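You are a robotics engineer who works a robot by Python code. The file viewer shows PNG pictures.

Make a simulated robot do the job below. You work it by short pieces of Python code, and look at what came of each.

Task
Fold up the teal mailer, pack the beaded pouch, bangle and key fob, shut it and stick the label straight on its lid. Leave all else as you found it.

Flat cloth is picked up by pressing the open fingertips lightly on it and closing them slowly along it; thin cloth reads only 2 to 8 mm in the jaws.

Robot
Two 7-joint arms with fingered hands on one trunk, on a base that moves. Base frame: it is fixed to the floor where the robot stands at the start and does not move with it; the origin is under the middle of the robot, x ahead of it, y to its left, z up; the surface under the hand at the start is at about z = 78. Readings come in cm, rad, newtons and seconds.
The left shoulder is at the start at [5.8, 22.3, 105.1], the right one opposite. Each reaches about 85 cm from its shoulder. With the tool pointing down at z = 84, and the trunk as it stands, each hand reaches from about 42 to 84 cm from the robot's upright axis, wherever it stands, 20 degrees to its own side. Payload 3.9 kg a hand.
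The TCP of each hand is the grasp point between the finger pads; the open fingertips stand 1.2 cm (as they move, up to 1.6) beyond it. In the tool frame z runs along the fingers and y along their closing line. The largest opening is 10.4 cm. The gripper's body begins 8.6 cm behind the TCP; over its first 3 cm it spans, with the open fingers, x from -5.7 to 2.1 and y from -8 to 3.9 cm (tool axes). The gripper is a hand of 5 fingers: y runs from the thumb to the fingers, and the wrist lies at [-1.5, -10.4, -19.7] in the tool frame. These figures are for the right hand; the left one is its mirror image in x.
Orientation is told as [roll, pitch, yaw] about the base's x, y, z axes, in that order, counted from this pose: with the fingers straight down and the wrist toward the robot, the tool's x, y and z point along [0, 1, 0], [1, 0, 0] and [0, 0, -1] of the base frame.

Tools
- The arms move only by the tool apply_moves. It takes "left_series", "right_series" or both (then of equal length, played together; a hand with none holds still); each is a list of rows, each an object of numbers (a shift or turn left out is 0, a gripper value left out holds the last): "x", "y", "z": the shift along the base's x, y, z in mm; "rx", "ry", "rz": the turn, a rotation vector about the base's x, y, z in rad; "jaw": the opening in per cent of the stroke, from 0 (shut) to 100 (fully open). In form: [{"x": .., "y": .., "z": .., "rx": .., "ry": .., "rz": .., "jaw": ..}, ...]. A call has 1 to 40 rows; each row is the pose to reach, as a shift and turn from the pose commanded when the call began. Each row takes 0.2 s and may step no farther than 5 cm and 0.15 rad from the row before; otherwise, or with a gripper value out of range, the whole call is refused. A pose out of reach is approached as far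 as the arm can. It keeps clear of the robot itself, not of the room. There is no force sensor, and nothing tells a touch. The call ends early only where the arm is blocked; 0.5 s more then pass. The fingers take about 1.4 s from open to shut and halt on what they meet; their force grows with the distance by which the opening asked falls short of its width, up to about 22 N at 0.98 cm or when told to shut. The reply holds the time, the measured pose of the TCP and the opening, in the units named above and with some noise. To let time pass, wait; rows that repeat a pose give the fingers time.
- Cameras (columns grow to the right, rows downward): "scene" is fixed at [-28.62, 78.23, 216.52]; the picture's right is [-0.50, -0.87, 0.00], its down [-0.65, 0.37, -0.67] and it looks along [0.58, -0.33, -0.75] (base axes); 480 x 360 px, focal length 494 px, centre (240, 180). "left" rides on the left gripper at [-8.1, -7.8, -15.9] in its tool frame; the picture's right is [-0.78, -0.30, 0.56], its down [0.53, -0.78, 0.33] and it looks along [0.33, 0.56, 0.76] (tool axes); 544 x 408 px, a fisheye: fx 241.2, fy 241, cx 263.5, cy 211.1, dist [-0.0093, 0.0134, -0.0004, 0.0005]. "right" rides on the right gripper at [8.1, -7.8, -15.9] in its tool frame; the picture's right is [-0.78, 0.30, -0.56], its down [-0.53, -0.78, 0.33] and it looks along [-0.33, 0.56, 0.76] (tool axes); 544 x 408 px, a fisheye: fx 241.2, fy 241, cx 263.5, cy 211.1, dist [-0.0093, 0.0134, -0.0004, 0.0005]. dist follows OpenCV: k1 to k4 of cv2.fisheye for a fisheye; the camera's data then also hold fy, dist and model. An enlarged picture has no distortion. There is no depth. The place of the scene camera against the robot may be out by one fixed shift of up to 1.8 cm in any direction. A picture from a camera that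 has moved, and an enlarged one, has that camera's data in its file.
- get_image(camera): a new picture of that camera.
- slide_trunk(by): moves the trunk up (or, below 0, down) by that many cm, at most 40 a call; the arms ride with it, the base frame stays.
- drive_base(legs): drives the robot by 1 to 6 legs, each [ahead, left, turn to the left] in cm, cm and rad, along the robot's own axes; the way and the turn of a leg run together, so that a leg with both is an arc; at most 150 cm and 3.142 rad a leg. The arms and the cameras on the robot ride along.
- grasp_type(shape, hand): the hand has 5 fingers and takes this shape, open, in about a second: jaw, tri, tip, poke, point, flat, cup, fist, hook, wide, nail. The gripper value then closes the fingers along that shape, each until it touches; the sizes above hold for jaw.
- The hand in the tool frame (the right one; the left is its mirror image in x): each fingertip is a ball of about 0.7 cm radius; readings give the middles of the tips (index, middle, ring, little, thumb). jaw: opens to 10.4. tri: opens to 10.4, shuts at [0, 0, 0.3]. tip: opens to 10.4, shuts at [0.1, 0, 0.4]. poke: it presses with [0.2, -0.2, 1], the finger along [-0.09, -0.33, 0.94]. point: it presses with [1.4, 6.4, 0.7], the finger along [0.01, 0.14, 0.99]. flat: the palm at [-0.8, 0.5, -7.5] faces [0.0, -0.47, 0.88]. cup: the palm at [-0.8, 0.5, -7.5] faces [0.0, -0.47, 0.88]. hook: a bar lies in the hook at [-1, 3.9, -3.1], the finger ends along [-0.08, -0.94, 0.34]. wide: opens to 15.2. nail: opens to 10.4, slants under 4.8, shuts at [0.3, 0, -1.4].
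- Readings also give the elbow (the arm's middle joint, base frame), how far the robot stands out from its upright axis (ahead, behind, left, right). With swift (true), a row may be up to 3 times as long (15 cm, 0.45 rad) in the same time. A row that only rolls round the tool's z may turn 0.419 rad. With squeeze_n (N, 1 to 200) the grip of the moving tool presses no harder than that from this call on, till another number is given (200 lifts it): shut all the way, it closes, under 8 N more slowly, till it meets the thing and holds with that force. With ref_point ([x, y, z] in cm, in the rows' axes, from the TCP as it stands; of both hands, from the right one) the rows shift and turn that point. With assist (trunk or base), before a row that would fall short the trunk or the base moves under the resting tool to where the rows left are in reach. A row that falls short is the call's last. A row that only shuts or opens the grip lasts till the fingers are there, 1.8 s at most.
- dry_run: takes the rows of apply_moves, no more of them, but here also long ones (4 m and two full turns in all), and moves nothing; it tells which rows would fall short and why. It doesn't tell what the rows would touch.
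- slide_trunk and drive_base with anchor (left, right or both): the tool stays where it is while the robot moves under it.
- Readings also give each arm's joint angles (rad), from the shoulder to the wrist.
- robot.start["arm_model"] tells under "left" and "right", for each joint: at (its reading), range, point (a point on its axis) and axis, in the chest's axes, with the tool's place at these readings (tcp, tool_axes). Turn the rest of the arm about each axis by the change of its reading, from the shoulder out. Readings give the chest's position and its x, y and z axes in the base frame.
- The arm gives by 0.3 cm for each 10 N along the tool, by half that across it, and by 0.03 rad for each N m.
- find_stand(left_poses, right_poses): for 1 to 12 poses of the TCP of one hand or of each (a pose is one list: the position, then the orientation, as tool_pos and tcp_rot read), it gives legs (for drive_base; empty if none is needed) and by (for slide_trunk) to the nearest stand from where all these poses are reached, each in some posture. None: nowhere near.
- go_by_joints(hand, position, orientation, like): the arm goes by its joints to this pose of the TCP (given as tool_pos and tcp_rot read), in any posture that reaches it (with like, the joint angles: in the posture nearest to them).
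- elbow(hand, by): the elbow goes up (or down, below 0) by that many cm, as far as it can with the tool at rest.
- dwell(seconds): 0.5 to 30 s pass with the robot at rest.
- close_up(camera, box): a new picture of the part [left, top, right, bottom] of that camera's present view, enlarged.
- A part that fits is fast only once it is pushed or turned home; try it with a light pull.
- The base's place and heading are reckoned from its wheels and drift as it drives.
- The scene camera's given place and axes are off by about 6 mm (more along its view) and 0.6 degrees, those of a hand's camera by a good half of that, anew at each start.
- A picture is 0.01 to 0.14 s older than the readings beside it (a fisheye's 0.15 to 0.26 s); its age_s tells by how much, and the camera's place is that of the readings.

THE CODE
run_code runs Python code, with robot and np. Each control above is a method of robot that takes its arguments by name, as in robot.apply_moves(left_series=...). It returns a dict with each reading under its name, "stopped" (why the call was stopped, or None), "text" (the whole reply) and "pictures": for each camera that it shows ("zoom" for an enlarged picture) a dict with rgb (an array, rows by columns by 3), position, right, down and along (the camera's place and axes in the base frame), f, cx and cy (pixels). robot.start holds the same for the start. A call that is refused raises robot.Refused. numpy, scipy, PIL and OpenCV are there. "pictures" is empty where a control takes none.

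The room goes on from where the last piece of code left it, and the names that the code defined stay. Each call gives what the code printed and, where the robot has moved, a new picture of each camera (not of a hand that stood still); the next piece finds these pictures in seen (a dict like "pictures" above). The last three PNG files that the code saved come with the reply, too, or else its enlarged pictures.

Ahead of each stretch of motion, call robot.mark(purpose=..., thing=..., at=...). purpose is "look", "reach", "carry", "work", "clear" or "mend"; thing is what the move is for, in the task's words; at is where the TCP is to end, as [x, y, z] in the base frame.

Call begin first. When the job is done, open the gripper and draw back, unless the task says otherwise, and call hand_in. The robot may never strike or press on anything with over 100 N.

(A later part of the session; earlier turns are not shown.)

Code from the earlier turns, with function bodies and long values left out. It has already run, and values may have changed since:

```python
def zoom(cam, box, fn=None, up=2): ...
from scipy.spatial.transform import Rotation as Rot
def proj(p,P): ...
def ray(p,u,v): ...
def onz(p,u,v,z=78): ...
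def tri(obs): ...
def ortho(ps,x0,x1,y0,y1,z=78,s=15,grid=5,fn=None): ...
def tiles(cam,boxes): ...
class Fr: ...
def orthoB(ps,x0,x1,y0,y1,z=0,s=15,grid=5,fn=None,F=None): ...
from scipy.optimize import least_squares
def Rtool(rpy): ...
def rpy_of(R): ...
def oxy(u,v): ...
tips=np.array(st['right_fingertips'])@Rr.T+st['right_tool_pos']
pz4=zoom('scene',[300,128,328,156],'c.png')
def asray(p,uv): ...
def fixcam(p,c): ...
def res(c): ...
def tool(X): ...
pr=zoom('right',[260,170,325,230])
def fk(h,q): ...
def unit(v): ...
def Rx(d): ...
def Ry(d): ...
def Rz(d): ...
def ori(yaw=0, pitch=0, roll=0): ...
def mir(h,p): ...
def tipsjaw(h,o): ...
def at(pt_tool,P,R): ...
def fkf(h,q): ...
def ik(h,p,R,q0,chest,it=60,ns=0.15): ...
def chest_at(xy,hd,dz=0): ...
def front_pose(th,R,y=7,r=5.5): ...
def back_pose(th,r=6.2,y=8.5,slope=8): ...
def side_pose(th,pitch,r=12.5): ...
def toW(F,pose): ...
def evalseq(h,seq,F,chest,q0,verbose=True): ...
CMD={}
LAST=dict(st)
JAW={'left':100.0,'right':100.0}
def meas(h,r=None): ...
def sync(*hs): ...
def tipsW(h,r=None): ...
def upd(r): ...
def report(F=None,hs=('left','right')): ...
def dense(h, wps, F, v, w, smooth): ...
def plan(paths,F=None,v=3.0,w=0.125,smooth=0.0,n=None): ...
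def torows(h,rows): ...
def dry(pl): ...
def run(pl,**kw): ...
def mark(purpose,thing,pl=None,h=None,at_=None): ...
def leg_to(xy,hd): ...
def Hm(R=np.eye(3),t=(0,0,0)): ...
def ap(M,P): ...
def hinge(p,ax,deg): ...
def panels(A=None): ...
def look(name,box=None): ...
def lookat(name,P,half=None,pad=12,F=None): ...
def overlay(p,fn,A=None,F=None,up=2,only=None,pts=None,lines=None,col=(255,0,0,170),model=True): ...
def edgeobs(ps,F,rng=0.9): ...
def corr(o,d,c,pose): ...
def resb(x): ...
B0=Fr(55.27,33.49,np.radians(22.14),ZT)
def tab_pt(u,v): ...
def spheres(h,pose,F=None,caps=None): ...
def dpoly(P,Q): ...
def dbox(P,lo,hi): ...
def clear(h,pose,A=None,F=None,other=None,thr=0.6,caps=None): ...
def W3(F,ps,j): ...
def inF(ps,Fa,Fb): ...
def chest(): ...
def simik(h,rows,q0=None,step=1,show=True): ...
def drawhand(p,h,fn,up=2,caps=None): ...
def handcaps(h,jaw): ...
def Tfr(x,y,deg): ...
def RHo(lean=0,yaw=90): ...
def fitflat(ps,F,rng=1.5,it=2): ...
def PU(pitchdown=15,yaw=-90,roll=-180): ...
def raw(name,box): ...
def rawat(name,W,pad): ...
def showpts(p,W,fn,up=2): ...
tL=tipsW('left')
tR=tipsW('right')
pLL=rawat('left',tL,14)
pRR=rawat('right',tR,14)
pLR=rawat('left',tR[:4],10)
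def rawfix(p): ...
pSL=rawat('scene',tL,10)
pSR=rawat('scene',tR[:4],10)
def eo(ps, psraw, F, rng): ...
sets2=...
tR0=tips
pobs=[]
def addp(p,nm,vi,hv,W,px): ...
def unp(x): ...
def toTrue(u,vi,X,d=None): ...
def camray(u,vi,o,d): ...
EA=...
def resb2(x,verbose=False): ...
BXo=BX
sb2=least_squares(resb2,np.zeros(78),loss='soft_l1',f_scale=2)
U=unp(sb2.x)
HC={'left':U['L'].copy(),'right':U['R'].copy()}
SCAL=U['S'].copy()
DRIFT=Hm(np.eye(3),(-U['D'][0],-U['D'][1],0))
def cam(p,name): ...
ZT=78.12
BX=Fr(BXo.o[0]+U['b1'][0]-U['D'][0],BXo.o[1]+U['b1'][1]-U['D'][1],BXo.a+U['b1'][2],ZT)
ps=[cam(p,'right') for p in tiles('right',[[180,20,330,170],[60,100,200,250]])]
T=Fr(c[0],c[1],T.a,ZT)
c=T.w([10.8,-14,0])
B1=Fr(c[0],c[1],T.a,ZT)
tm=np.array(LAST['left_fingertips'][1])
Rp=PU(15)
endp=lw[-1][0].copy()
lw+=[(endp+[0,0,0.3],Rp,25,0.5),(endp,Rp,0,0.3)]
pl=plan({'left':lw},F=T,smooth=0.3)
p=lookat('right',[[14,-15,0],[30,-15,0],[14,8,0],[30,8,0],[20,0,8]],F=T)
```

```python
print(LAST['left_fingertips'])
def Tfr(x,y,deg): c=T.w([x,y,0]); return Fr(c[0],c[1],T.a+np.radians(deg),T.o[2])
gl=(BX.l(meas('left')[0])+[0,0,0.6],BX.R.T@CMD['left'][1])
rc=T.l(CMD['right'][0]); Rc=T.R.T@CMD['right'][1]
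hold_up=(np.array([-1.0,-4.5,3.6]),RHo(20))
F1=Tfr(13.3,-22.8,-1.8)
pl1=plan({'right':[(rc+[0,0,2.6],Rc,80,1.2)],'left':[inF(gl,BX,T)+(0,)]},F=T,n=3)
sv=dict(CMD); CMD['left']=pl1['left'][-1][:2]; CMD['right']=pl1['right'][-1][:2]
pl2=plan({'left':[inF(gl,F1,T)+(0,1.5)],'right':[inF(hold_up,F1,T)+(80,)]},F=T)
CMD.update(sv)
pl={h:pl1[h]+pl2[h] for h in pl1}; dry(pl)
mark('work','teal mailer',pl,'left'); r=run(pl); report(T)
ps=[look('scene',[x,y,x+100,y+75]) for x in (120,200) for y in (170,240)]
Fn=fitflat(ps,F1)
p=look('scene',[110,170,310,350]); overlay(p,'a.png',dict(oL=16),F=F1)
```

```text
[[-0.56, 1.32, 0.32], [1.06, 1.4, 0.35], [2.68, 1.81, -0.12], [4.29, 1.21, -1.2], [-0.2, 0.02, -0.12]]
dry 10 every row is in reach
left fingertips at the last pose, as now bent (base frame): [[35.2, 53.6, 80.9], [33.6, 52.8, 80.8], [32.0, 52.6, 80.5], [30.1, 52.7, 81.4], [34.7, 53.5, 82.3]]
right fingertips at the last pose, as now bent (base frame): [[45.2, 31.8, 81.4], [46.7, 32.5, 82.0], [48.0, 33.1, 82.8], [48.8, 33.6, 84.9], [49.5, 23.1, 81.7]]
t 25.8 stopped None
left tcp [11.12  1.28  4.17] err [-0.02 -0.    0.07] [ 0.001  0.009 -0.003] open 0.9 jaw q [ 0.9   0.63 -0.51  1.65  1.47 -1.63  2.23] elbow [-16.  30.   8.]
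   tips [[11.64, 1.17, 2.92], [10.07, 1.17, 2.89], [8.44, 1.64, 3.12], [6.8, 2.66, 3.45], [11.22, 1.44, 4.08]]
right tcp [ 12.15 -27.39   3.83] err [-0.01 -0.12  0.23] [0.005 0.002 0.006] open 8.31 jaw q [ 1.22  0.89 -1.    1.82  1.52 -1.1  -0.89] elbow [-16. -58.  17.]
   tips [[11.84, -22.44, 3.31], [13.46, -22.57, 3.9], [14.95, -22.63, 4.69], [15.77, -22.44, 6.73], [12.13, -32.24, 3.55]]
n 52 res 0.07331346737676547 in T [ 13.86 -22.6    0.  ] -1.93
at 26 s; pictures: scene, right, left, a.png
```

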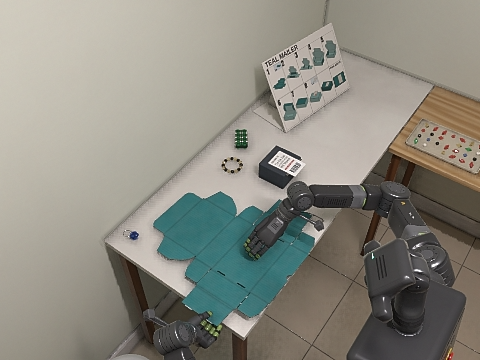

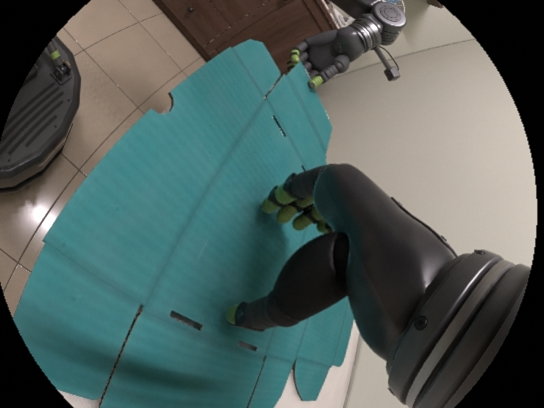

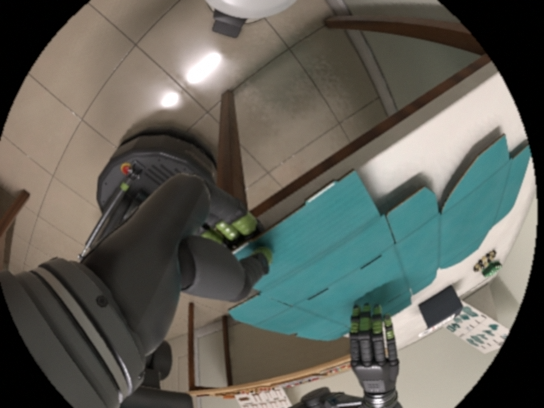

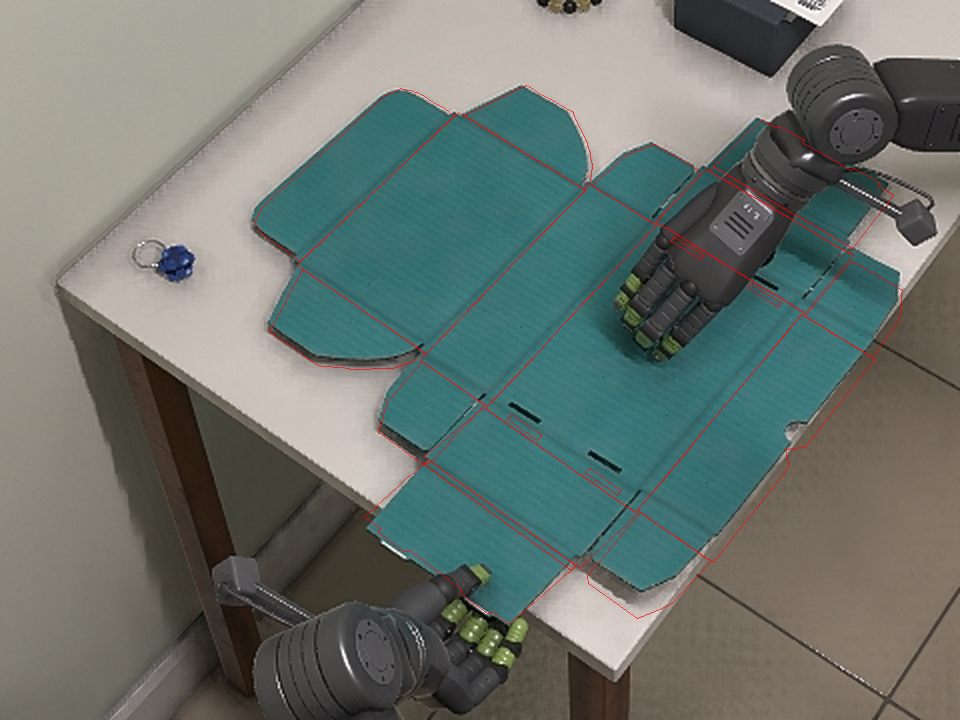

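```python
sync('right')
def holdpose(h,xy,lean,press,jaw=80,yaw=None):
    tp=np.array(LAST[h+'_fingertips']) if abs(JAW[h]-jaw)<1 else tipsjaw(h,jaw*0.104)
    yaw=(90 if h=='right' else -90) if yaw is None else yaw
    R=Ry(-lean)@ori(yaw,0)
    for _ in range(3):
        w=tp@R.T; i=int(w[:3,2].argmin()); d=w[i]-w[4]; ax=unit(np.cross(d,[0,0,1])); R=Rot.from_rotvec(-ax*np.arctan2(d[2],np.hypot(d[0],d[1]))).as_matrix()@R
    return np.array([xy[0],xy[1],0.92-(tp@R.T)[:,2].min()-press]),R
F2=Tfr(10.5,-14,0.1)
gl_flat=(np.array([gl[0][0],gl[0][1]+0.35,0.75]),Rx(-13)@gl[1])
print(gl_flat[1].round(2))
hu=holdpose('right',(-1,-4.5),20,-2.3)
pl=plan({'left':[inF(gl,Tfr(11.3,-17,-0.5),T)+(0,1.5),inF(gl_flat,F2,T)+(0,1.2)],'right':[inF(hu,B1,T)+(80,)]},F=T,smooth=0.7)
for x in pl['left'][-5:]: print(T.l(x[0]).round(2),clear('left',x,None))
mark('work','teal mailer',pl,'left'); r=run(pl); report(T)
ps=[look('scene',[x,y,x+100,y+75]) for x in (140,210) for y in (190,260)]
BX=fitflat(ps,B1)
p=look('scene',[130,190,330,360]); overlay(p,'a.png')
```

```text
[[-1.   -0.01  0.04]
 [-0.04  0.03 -1.  ]
 [ 0.01 -1.   -0.04]]
[8.37 7.73 3.39] []
[8.13 8.47 2.64] []
[7.89 9.22 1.88] []
[7.66 9.97 1.13] []
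[ 7.54 10.35  0.75] []
t 29.0 stopped None
left tcp [ 7.51 10.36  0.59] err [-0.02  0.02 -0.16] [-0.004  0.002 -0.004] open 0.9 jaw q [ 0.58  0.8  -0.27  1.59  1.72 -1.53  1.91] elbow [-24.  34.   7.]
   tips [[7.98, 10.05, -0.63], [6.42, 10.06, -0.57], [4.72, 10.19, -0.71], [3.07, 11.41, -0.31], [7.62, 10.5, 0.46]]
right tcp [  9.68 -18.29   3.73] err [-0.12  0.21  0.11] [-0.002 -0.001 -0.002] open 8.31 jaw q [ 1.23  0.72 -1.05  1.9   1.35 -1.1  -0.66] elbow [-12. -54.  15.]
   tips [[9.24, -13.34, 3.32], [10.87, -13.45, 3.91], [12.36, -13.49, 4.7], [13.17, -13.32, 6.75], [9.77, -23.13, 3.34]]
n 49 res 0.030304371328157026 in T [  9.78 -14.25   0.  ] -1.17
at 29 s; pictures: scene, right, left, a.png
```

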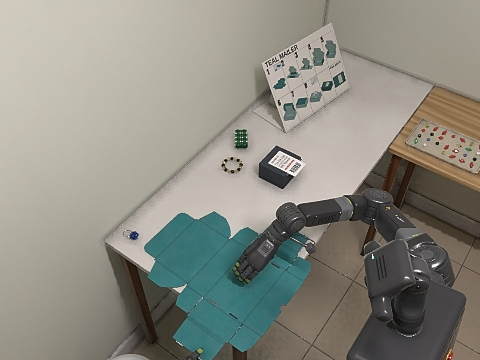

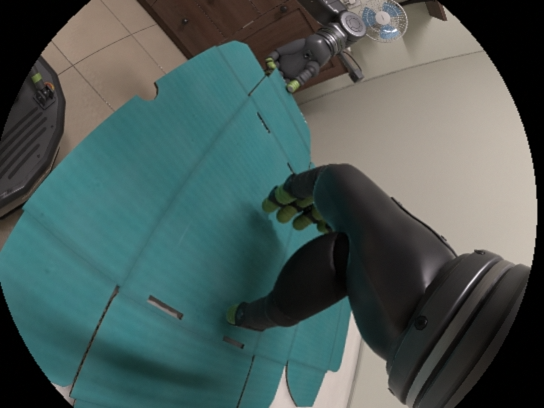

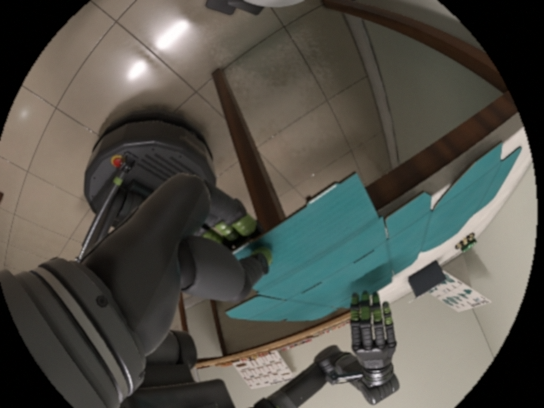

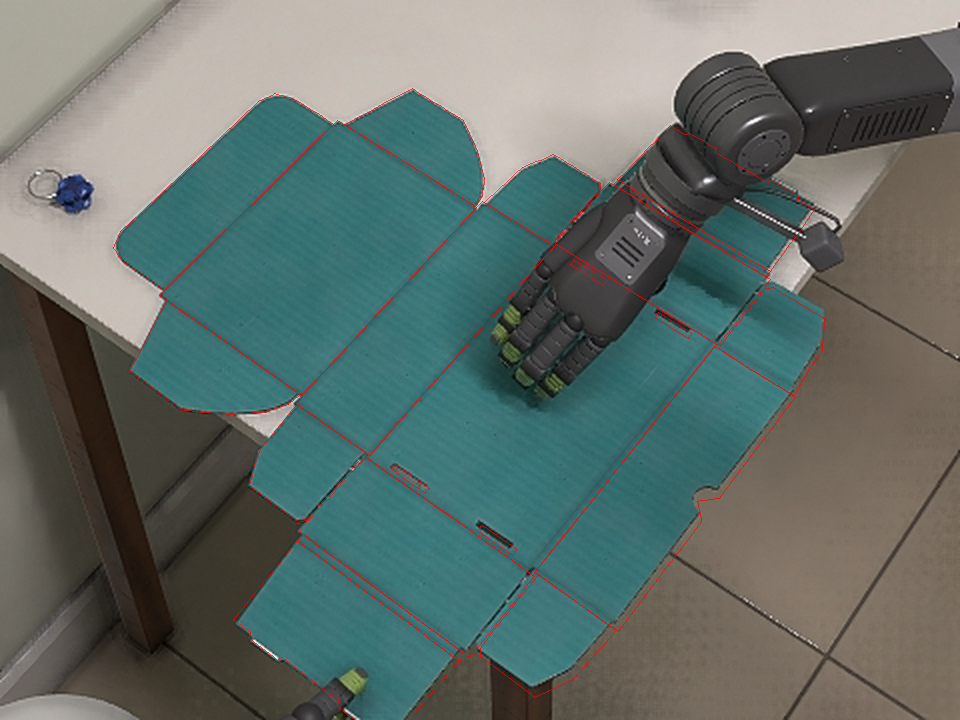

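```python
t100=tipsjaw('left',10.4)
def backR(rho,gam,tilt): return Ry(-rho)@Rz(-gam)@Rx(-tilt)@ori(-90,90,180)
def back_pose(th,rho=None,gam=0,tilt=17,r=6.3,y=9.3,off=0,fi=0):
    rho=th if rho is None else rho
    P=np.array([7.5,0,0.1])+Ry(-th)@np.array([r,y,-0.82-off]); return at(t100[fi],P,backR(rho,gam,tilt))
print(back_pose(90,gam=25)[1].round(2))
hd=holdpose('right',(-1,-4.5),20,0.4)
entry=back_pose(0,r=7.6,y=16.4,off=0.9,tilt=17)
lc=(BX.l(CMD['left'][0]),BX.R.T@CMD['left'][1])
plA=plan({'right':[hd+(80,0.9)],'left':[lc+(0,)]},n=4)
sv=dict(CMD); CMD['right']=plA['right'][-1][:2]
plB=plan({'left':[(lc[0]+[0,0.3,0],lc[1],35),(lc[0]+[5,0.3,1.5],Rx(-6)@lc[1],80),(entry[0]+[-1,4,-0.3],entry[1],100),entry+(100,1.8)],'right':[hd+(80,)]},smooth=0.8)
CMD.update(sv); pl={h:plA[h]+plB[h] for h in plA}
for i,x in enumerate(pl['left']): print(i,BX.l(x[0]).round(1),round(x[2]),clear('left',x,{},other=pl['right'][i]))
dry(pl)
holdW=pl['right'][-1]
for th,rho,gam,tilt,r_ in [(0,0,0,17,7.6),(15,15,0,20,7.2),(30,30,5,23,6.8),(60,60,15,25,6.3),(90,85,25,25,6.3),(110,97,30,25,6.3),(125,105,33,25,6.3)]:
    x=W3(BX,back_pose(th,rho,gam,tilt,r_),100); print(th,clear('left',x,dict(B=th),other=holdW,thr=0.3),clear('right',holdW,dict(B=th),thr=0.3))
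```

```text
[[-0.    0.96 -0.29]
 [ 0.42 -0.26 -0.87]
 [-0.91 -0.12 -0.4 ]]
0 [-2.7 24.5  0.8] 0 ['iL:f1d -0.8']
1 [-2.7 24.5  0.8] 0 ['iL:f1d -0.8']
2 [-2.7 24.5  0.8] 0 ['iL:f1d -0.8']
3 [-2.7 24.5  0.8] 0 ['iL:f1d -0.8']
4 [-2.7 24.6  0.8] 8 ['iL:f1d -0.4']
5 [-2.7 24.7  0.8] 21 ['iL:f1d 0.3']
6 [-2.4 24.8  0.9] 35 []
7 [-1.2 24.8  1.2] 49 []
8 [ 0.3 24.8  1.7] 63 []
9 [ 2.  24.8  2.1] 77 []
10 [ 4.4 24.4  2.5] 84 []
11 [ 7.3 23.8  2.9] 89 []
12 [10.1 23.1  3.2] 94 []
13 [12.6 22.4  3.5] 99 []
14 [13.9 21.   3.7] 100 []
15 [14.3 19.3  3.9] 100 []
16 [14.5 18.4  3.9] 100 []
dry 17 left hand would fall short: row 15, 16, 17 (row 15: the arm is stretched; short by 0.8 cm and 0.0 rad; the last pose is in reach with the trunk moved by -10.0 cm; with assist the robot looks for a place from which the rows are in reach)
left fingertips at the last pose, as now bent (base frame): [[46.5, 60.7, 81.0], [45.1, 60.2, 81.0], [43.5, 59.7, 80.9], [41.5, 60.3, 80.8], [46.0, 61.5, 81.9]]
right fingertips at the last pose, as now bent (base frame): [[38.4, 38.3, 78.6], [39.9, 38.9, 79.2], [41.2, 39.5, 80.1], [42.0, 39.9, 82.1], [42.8, 29.6, 78.7]]
0 ['table:f3m -1.9', 'apron:f3d 0.0', 'B:f1d -0.1', 'lid:f0d -0.1', 'eBL:f2p -1.0', 'dL:f0m -0.2'] ['table:f0d -0.2', 'base:f0d -0.4']
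15 ['table:f3m -1.5', 'B:f1d -0.1', 'lid:f0d -0.1', 'eBL:palm2 -1.4', 'dL:f0m -0.0'] ['table:f0d -0.2', 'base:f0d -0.4']
30 ['table:f3m -1.0', 'B:f1d -0.1', 'lid:f0d 0.0', 'eBL:palm2 -1.3', 'dL:f0m 0.1'] ['table:f0d -0.2', 'base:f0d -0.4']
60 ['B:f1d -0.1', 'lid:f0d 0.2', 'eBL:palm2 -0.9', 'dL:f0m 0.2'] ['table:f0d -0.2', 'base:f0d -0.4']
90 ['B:f1d -0.2', 'lid:f0d 0.2', 'eBL:f3p -0.4', 'dL:f0m 0.2'] ['table:f0d -0.2', 'base:f0d -0.4']
110 ['B:f2d -0.5', 'lid:f0d 0.3', 'eBL:f2d -0.5'] ['table:f0d -0.2', 'base:f0d -0.4']
125 ['B:f2d -0.8', 'lid:f0d 0.3', 'eBL:f2d -0.8'] ['table:f0d -0.2', 'base:f0d -0.4', 'lid:flange -1.8', 'tuck:flange -0.4', 'dR:flange -2.4']
at 29 s; pictures: scene
```

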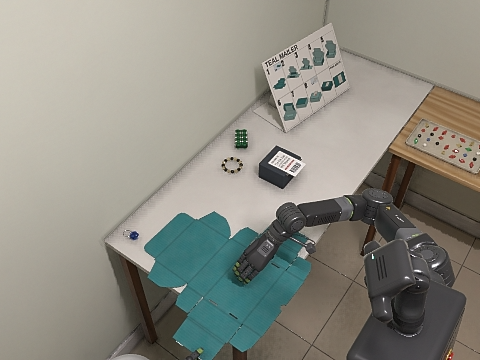

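```python
F3=Tfr(10.5,-10.8,15)
holdW=W3(F3,holdpose('right',(-1,-4.5),20,0.4),80)
BP=[(-14,0,0,18,6.5),(0,0,0,20,6.5),(15,15,3,22,6.4),(30,30,7,24,6.3),(60,60,16,27,6.3),(90,88,25,28,6.3),(110,102,30,28,6.3),(120,110,32,28,6.3)]
rows=[]
for th,rho,gam,tilt,r_ in BP:
    x=W3(F3,back_pose(th,rho,gam,tilt,r_,y=9.4),100); rows.append(x); print(th,clear('left',x,dict(B=max(th,0)),F3,other=holdW,thr=0.3),clear('right',holdW,dict(B=max(0,th)),F3,thr=0.3))
evalseq('left',[(str(b[0]),x[:2]) for b,x in zip(BP,rows)],Fr(0,0,0,0),chest(),LAST['left_joint angles'])
r=robot.dry_run(left_series=torows('left',rows+[W3(F3,s,100) for s in [(np.array([0,26,7]),ori(-90,65,-90)),(np.array([-12,26,4]),ori(-80,60,-20))]+[front_pose(t,ori(-75,60),y=8) for t in (-15,30,60,90,125)]])); print(r['text'])
```

```text
-14 ['eBL:palm2 -0.8', 'oL:palm3 -0.4', 'sL:palm3 -0.1', 'iL:palm3 -0.1'] ['table:f0d -0.2', 'base:f0d -0.4']
0 ['B:f1d -0.1', 'lid:f0d 0.2', 'eBL:palm2 -1.4', 'dL:f0m 0.3', 'oL:palm3 -0.1', 'sL:palm3 0.2'] ['table:f0d -0.2', 'base:f0d -0.4']
15 ['B:f1d -0.1', 'lid:f0d 0.2', 'eBL:palm2 -1.4', 'oL:palm3 0.2'] ['table:f0d -0.2', 'base:f0d -0.4']
30 ['B:f1d -0.1', 'lid:f0d 0.3', 'eBL:palm2 -1.1'] ['table:f0d -0.2', 'base:f0d -0.4']
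60 ['B:f1d -0.1', 'lid:f0d 0.3', 'eBL:palm2 -0.5', 'dL:f0m 0.3'] ['table:f0d -0.2', 'base:f0d -0.4']
90 ['B:f1d -0.2', 'lid:f0d 0.2', 'eBL:f2d 0.1', 'dL:f0m 0.3'] ['table:f0d -0.2', 'base:f0d -0.4']
110 ['B:f1d -0.3', 'lid:f0d 0.3', 'eBL:f2d -0.2'] ['table:f0d -0.2', 'base:f0d -0.4']
120 ['B:f1d -0.4', 'lid:f0d 0.3', 'eBL:f2d -0.3'] ['table:f0d -0.2', 'base:f0d -0.4', 'lid:palm3 -0.4', 'dR:flange -0.6']
-14    e=0.00 m=0.71(j6) [ 0.77  0.49 -0.3   1.22  1.76 -1.3   1.84] elbow [-17.  26.   4.] wr [13. 25.  7.]
0      e=0.00 m=0.70(j6) [ 0.79  0.5  -0.3   1.21  1.79 -1.3   1.84] elbow [-17.  26.   4.] wr [13. 25.  8.]
15     e=0.00 m=0.71(j6) [ 0.76  0.49 -0.25  1.26  1.79 -1.29  1.59] elbow [-18.  26.   4.] wr [12. 25.  8.]
30     e=0.00 m=0.70(j6) [ 0.75  0.5  -0.23  1.3   1.79 -1.31  1.35] elbow [-18.  26.   4.] wr [12. 25.  9.]
60     e=0.00 m=0.72(j6) [ 0.73  0.56 -0.26  1.44  1.75 -1.29  0.95] elbow [-19.  28.   4.] wr [10. 25. 12.]
90     e=0.00 m=0.78(j4) [ 0.65  0.67 -0.29  1.74  1.59 -1.13  0.73] elbow [-22.  31.   5.] wr [ 5. 22. 15.]
110    e=0.00 m=0.58(j4) [ 0.56  0.75 -0.32  1.93  1.43 -0.99  0.7 ] elbow [-24.  33.   5.] wr [ 1. 20. 16.]
120    e=0.00 m=0.49(j4) [ 0.5   0.79 -0.34  2.02  1.32 -0.89  0.67] elbow [-26.  34.   5.] wr [-1. 19. 15.]
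every row is in reach
left fingertips at the last pose, as now bent (base frame): [[33.0, 42.5, 89.3], [33.7, 43.7, 89.4], [34.6, 45.2, 89.5], [34.5, 47.2, 89.9], [32.2, 43.2, 88.7]]
at 29 s; pictures: scene
```

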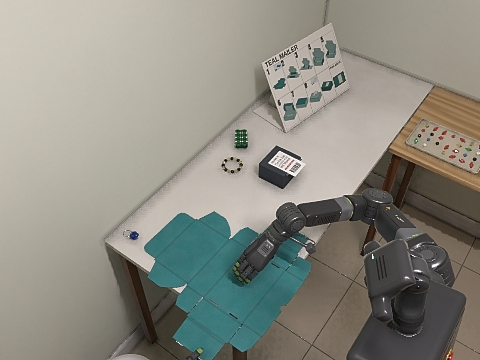

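```python
gl2=(BX.l(CMD['left'][0])+[0,0,0.15],BX.R.T@CMD['left'][1])
hu=holdpose('right',(-1,-4.5),20,-1.8)
mids=[Tfr(9.8+0.7*s,-14.25+3.45*s,-1.2+16.7*s) for s in (0.33,0.66,1)]
pl=plan({'left':[inF(gl2,F,T)+(0,1.4) for F in mids],'right':[inF(hu,F,T)+(80,) for F in mids]},F=T,smooth=0.5)
mark('work','teal mailer',pl,'left'); r=run(pl); report(T)
ps=[look('scene',[x,y,x+100,y+75]) for x in (130,210) for y in (200,280)]
BX=fitflat(ps,F3)
p=look('scene',[130,190,330,360]); overlay(p,'a.png')
p=look('left',[180,100,540,380]); overlay(p,'b.png')
```

```text
t 30.5 stopped None
left tcp [ 1.25 12.13  0.87] err [-0.05  0.01 -0.03] [-0.003  0.004 -0.001] open 0.85 jaw q [ 0.06  0.95  0.05  2.    1.7  -1.22  2.16] elbow [-35.  38.   8.]
   tips [[2.12, 12.07, -0.24], [0.21, 11.48, -0.14], [-1.25, 11.15, -0.2], [-3.19, 11.91, 0.09], [1.55, 12.29, 0.92]]
right tcp [ 10.65 -15.22   3.19] err [-0.09  0.19  0.07] [-0.008  0.003 -0.002] open 8.31 jaw q [ 1.26  0.6  -1.06  1.71  1.54 -1.17 -1.01] elbow [-10. -51.  15.]
   tips [[8.91, -10.56, 2.76], [10.51, -10.23, 3.34], [11.96, -9.87, 4.12], [12.71, -9.47, 6.16], [12.03, -19.86, 2.82]]
n 21 res 0.054611962241235025 in T [  9.32 -11.59   0.  ] 13.62
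at 31 s; pictures: scene, right, left, a.png, b.png
```

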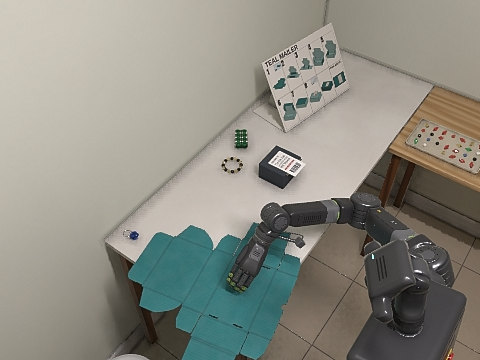

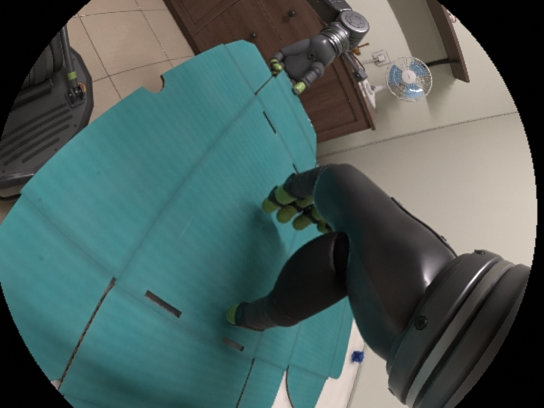

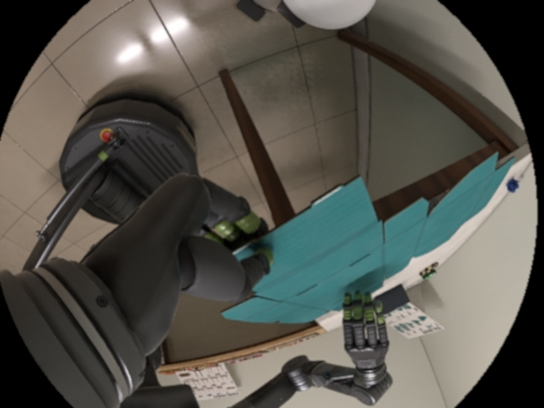

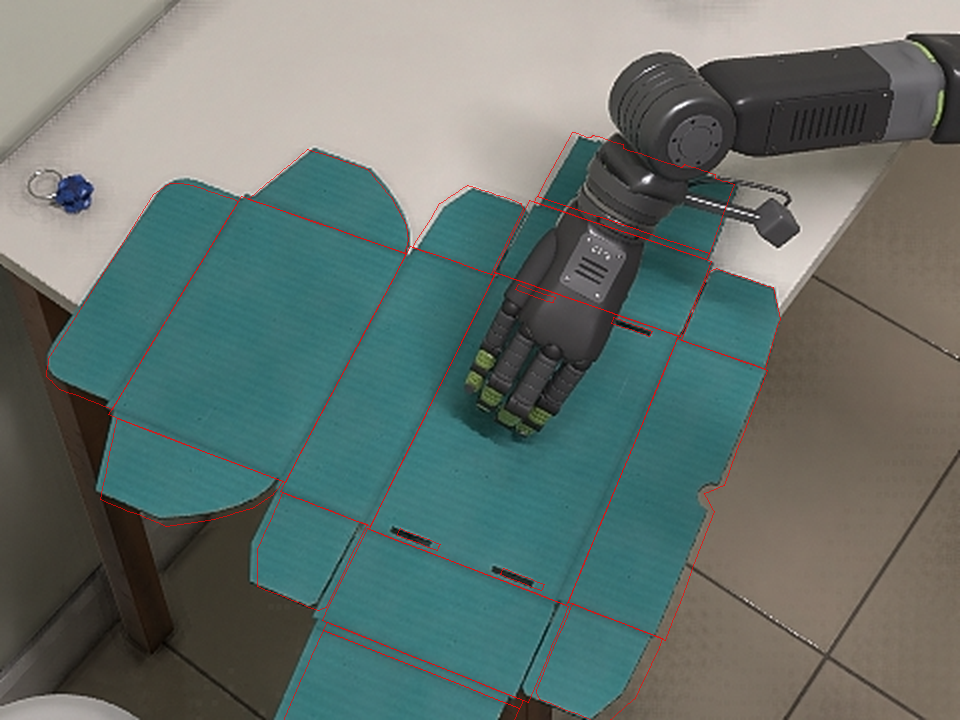

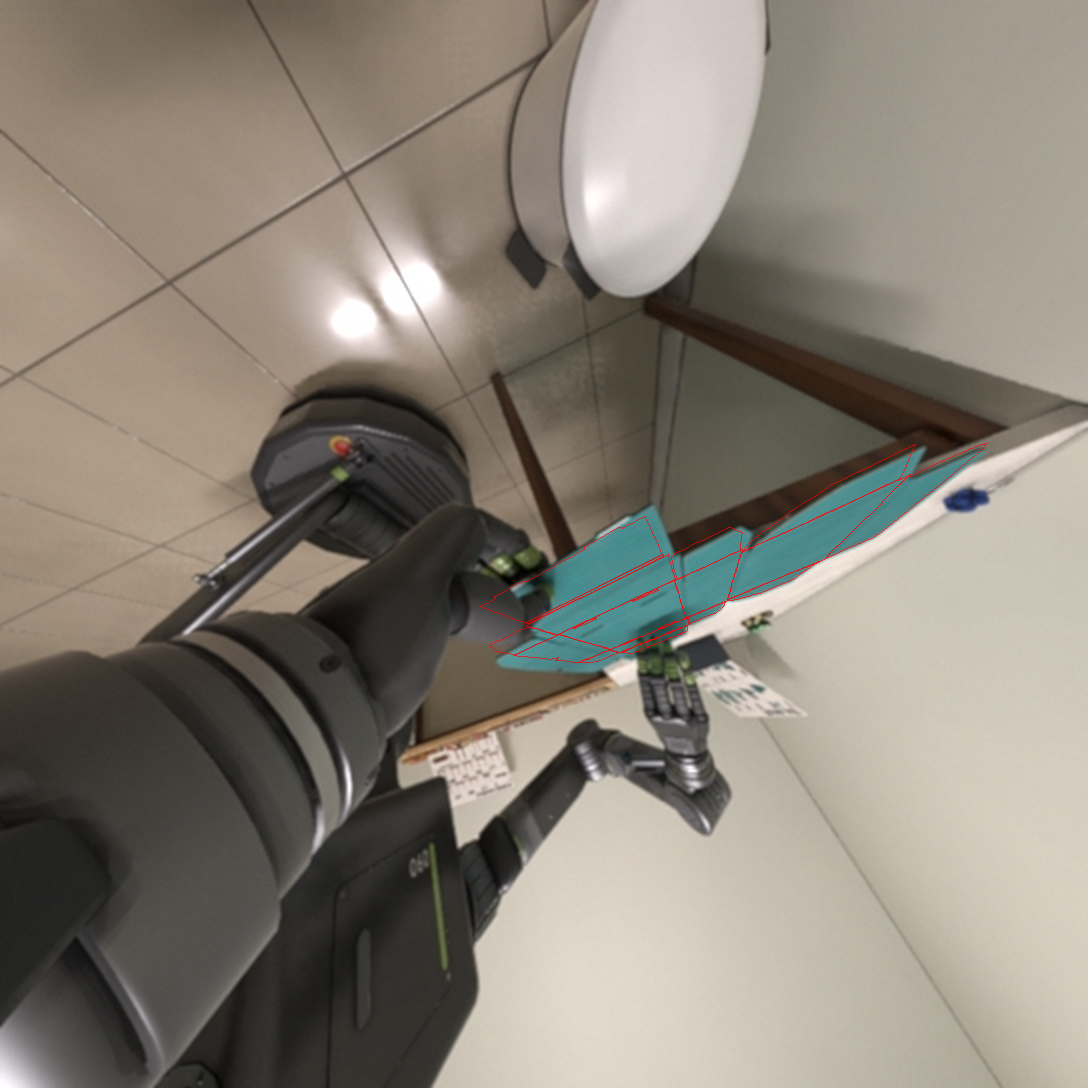

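```python
BX=Tfr(9.8,-11.4,14)
sync('right')
hd=holdpose('right',(-1,-4.5),20,0.42)
entry=back_pose(0,0,4,18,r=6.9,y=12.0,off=1.9)
lc=(BX.l(CMD['left'][0]),BX.R.T@CMD['left'][1])
plA=plan({'right':[hd+(80,0.9)],'left':[lc+(0,)]},n=4)
sv=dict(CMD); CMD['right']=plA['right'][-1][:2]
plB=plan({'left':[(lc[0]+[0,0.3,-0.3],lc[1],35),(lc[0]+[6,0.3,-0.3],Rx(-6)@lc[1],80),(entry[0]+[-0.5,8,-0.3],entry[1],100),entry+(100,2.2)],'right':[hd+(80,)]},smooth=0.8)
CMD.update(sv); pl={h:plA[h]+plB[h] for h in plA}
for i,x in enumerate(pl['left']): print(i,BX.l(x[0]).round(1),round(x[2]),clear('left',x,{},other=pl['right'][i]))
dry(pl)
```

```text
0 [-2.6 24.9  0.9] 0 ['iL:f2d -0.9']
1 [-2.6 24.9  0.9] 0 ['iL:f2d -0.9']
2 [-2.6 24.9  0.9] 0 ['iL:f2d -0.9']
3 [-2.6 24.9  0.9] 0 ['iL:f2d -0.9']
4 [-2.6 24.9  0.8] 8 ['iL:f1d -0.5']
5 [-2.6 25.1  0.7] 21 ['iL:f1d 0.3']
6 [-2.1 25.2  0.6] 35 []
7 [-0.7 25.2  0.6] 49 []
8 [ 1.2 25.2  0.6] 63 []
9 [ 3.1 25.1  0.7] 77 []
10 [ 5.6 24.5  1. ] 84 []
11 [ 8.4 23.7  1.6] 90 []
12 [11.2 22.8  2.1] 95 []
13 [13.1 21.6  2.5] 100 []
14 [13.6 19.6  2.7] 100 []
15 [13.7 17.4  2.8] 100 []
16 [13.9 15.2  2.9] 100 []
17 [13.9 14.1  2.9] 100 []
dry 18 every row is in reach
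left fingertips at the last pose, as now bent (base frame): [[41.8, 60.8, 80.1], [40.1, 59.7, 80.1], [38.8, 59.0, 80.0], [36.7, 59.2, 79.8], [41.0, 61.2, 81.0]]
right fingertips at the last pose, as now bent (base frame): [[37.5, 40.4, 78.6], [38.8, 41.3, 79.1], [39.9, 42.3, 80.0], [40.6, 42.9, 82.0], [44.0, 33.1, 78.5]]
at 31 s; pictures: scene
```

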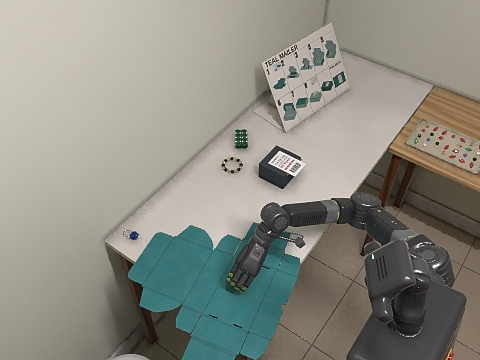

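```python
mark('reach','back wall of the teal mailer',pl,'left'); r=run(pl); report()
ps=[look('scene',[x,y,x+100,y+75]) for x in (130,210) for y in (200,280)]
Fs=fitflat(ps,BX)
p=look('scene',[130,190,330,360]); overlay(p,'a.png',pts=BX.l(tipsW('left')))
p=look('right',[20,20,400,400]); overlay(p,'b.png')
```

```text
t 34.5 stopped None
left tcp [13.81 14.2   3.02] err [-0.14  0.06  0.12] [-0.002  0.007  0.001] open 9.84 jaw q [ 0.83  0.49 -0.29  1.09  1.78 -1.44  1.74] elbow [-16.  43.   5.]
   tips [[14.27, 12.13, -2.39], [12.54, 12.08, -2.48], [10.82, 12.56, -2.63], [9.47, 14.61, -2.96], [13.98, 15.99, 8.76]]
right tcp [-0.96 -4.5   1.45] err [ 0.04 -0.    0.55] [-0.004 -0.013  0.005] open 8.0 jaw q [ 1.23  0.64 -1.08  1.76  1.51 -1.11 -1.  ] elbow [-30. -34.  14.]
   tips [[-1.43, 0.32, 0.97], [0.2, 0.35, 1.63], [1.68, 0.32, 2.44], [2.46, 0.5, 4.5], [-0.85, -9.53, 1.11]]
n 42 res 0.024593126247664666 in T [  9.32 -11.21   0.  ] 12.09
at 35 s; pictures: scene, right, left, a.png, b.png
```

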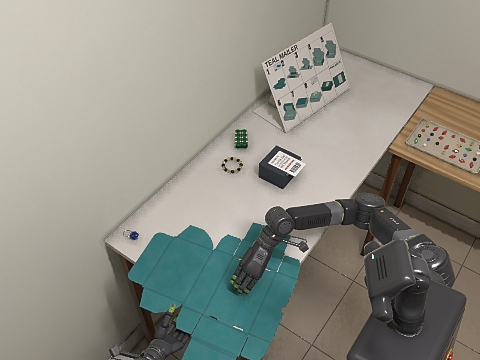

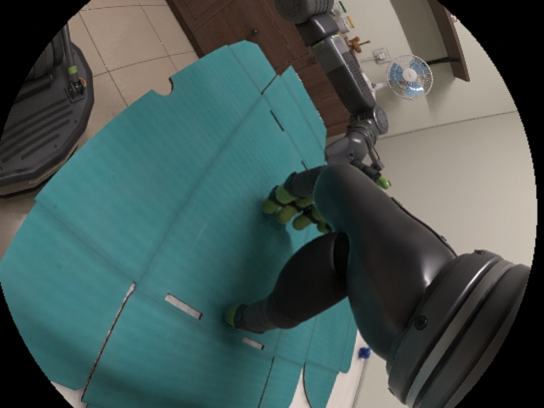

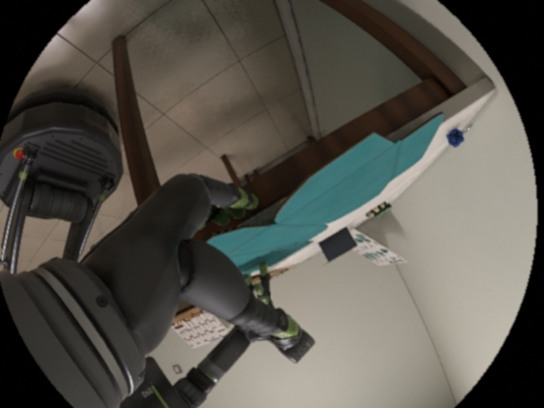

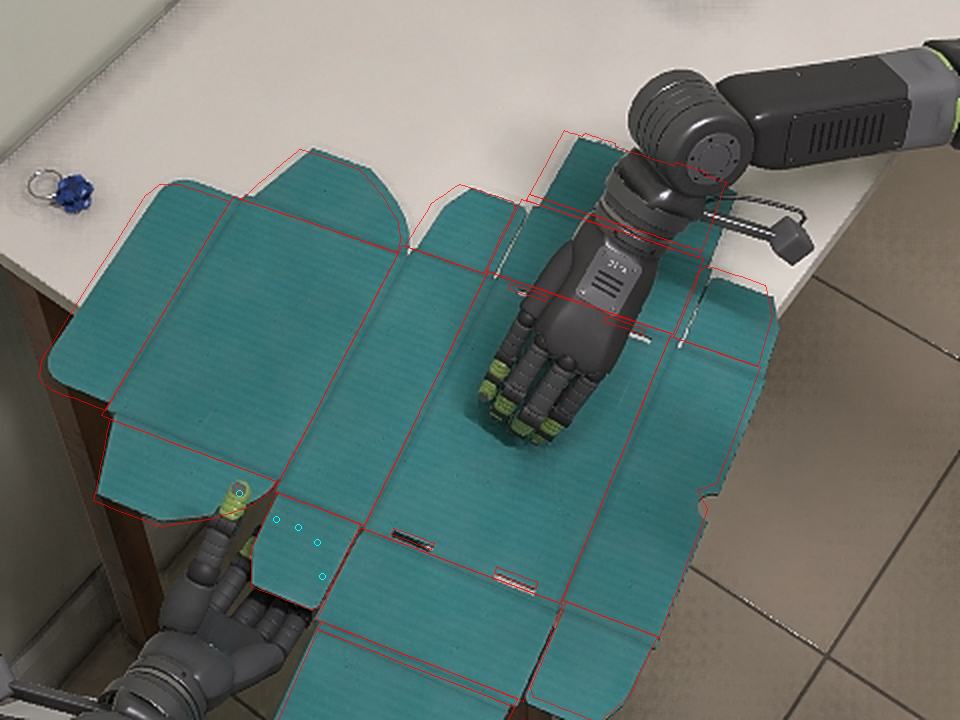

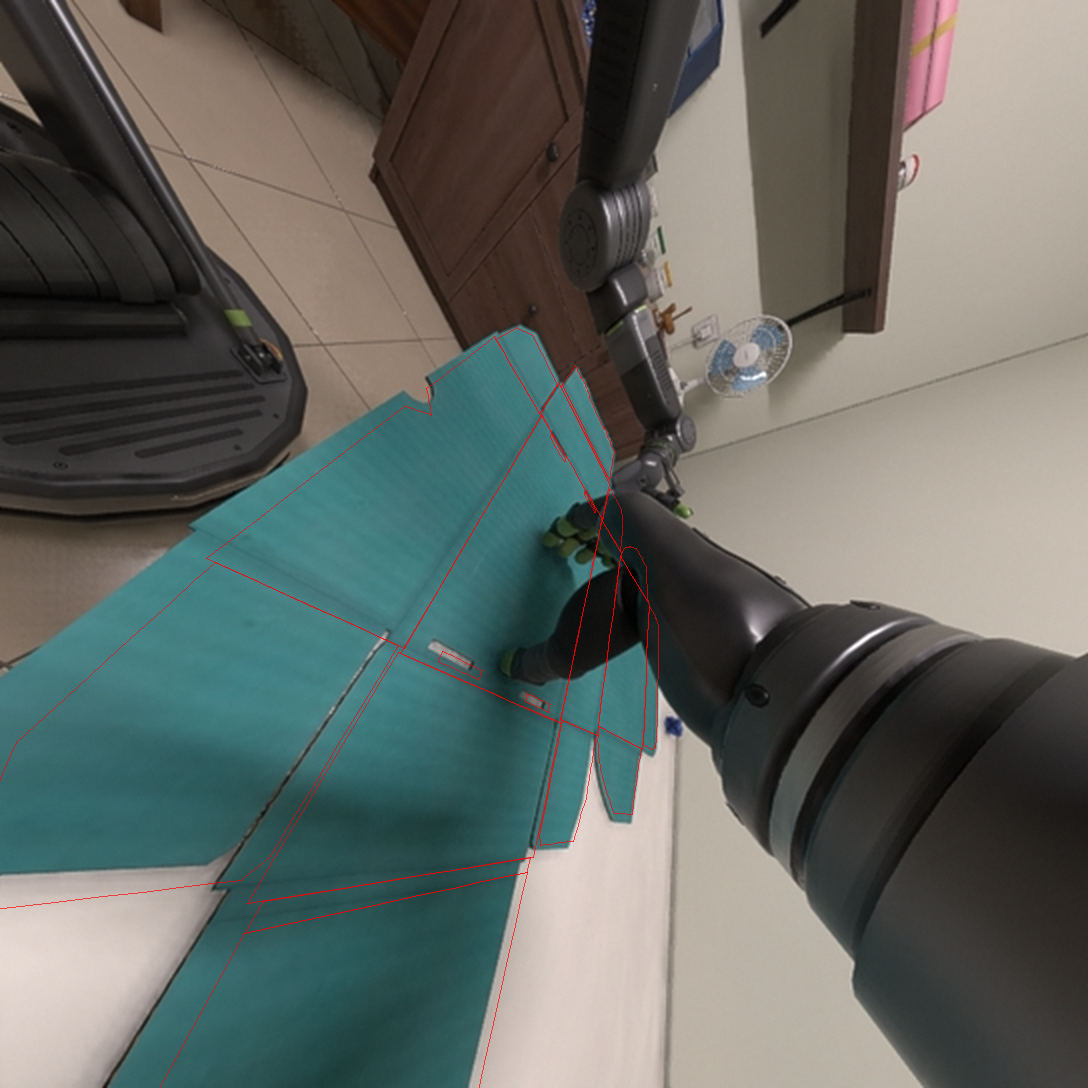

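```python
BX=Fs; sync('left'); holdW=CMD['right']+(80,)
t100=np.array(LAST['left_fingertips'])
key=np.array([(0,0,4,18,6.6,10.15),(15,15,5,21,6.5,10.1),(30,30,8,24,6.4,9.8),(60,60,16,27,6.3,9.5),(90,88,25,28,6.3,9.4),(110,103,30,28,6.3,9.4),(125,114,33,28,6.3,9.4),(140,125,36,28,6.3,9.4)])
def bp(th,off=0):
    k=[np.interp(th,key[:,0],key[:,i]) for i in range(1,6)]; return back_pose(th,k[0],k[1],k[2],k[3],k[4],off=off)
lw=[bp(0,1.4)+(100,1.5)]+[bp(t)+(100,1.5) for t in range(0,106,5)]
pl=plan({'left':lw},smooth=0.5,w=0.11)
for i,x in enumerate(pl['left'][:8]): print(i,clear('left',x,None,other=holdW))
mark('work','back wall of the teal mailer',pl); r=run(pl); report()
p=look('scene',[130,170,330,360]); overlay(p,'a.png',dict(B=105))
p=look('left',[160,100,480,400]); overlay(p,'b.png',dict(B=105))
```

```text
0 []
1 []
2 ['table:f1d 0.4']
3 ['table:f1d 0.4']
4 ['table:f1d 0.5']
5 ['table:f2d 0.5']
6 ['table:f2d 0.5']
7 ['table:f2d 0.6']
t 39.0 stopped None
left tcp [ 1.69 12.3   6.47] err [0.08 0.03 0.04] [-0.002 -0.007  0.003] open 9.79 jaw q [ 0.56  0.6  -0.19  1.87  1.43 -1.18  0.62] elbow [-23.  46.   3.]
   tips [[6.84, 9.47, 6.49], [7.08, 10.1, 4.91], [7.53, 11.23, 3.58], [8.07, 13.43, 3.39], [-3.81, 14.7, 6.88]]
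right tcp [-0.57 -4.98  1.37] err [-0.16 -0.17  0.47] [-0.006 -0.007 -0.005] open 8.33 jaw q [ 1.23  0.64 -1.09  1.76  1.5  -1.11 -0.99] elbow [-29. -35.  15.]
   tips [[-1.08, -0.04, 0.86], [0.48, -0.11, 1.54], [1.96, -0.1, 2.34], [2.75, 0.1, 4.39], [-0.39, -10.04, 0.98]]
at 40 s; pictures: scene, right, left, a.png, b.png
```

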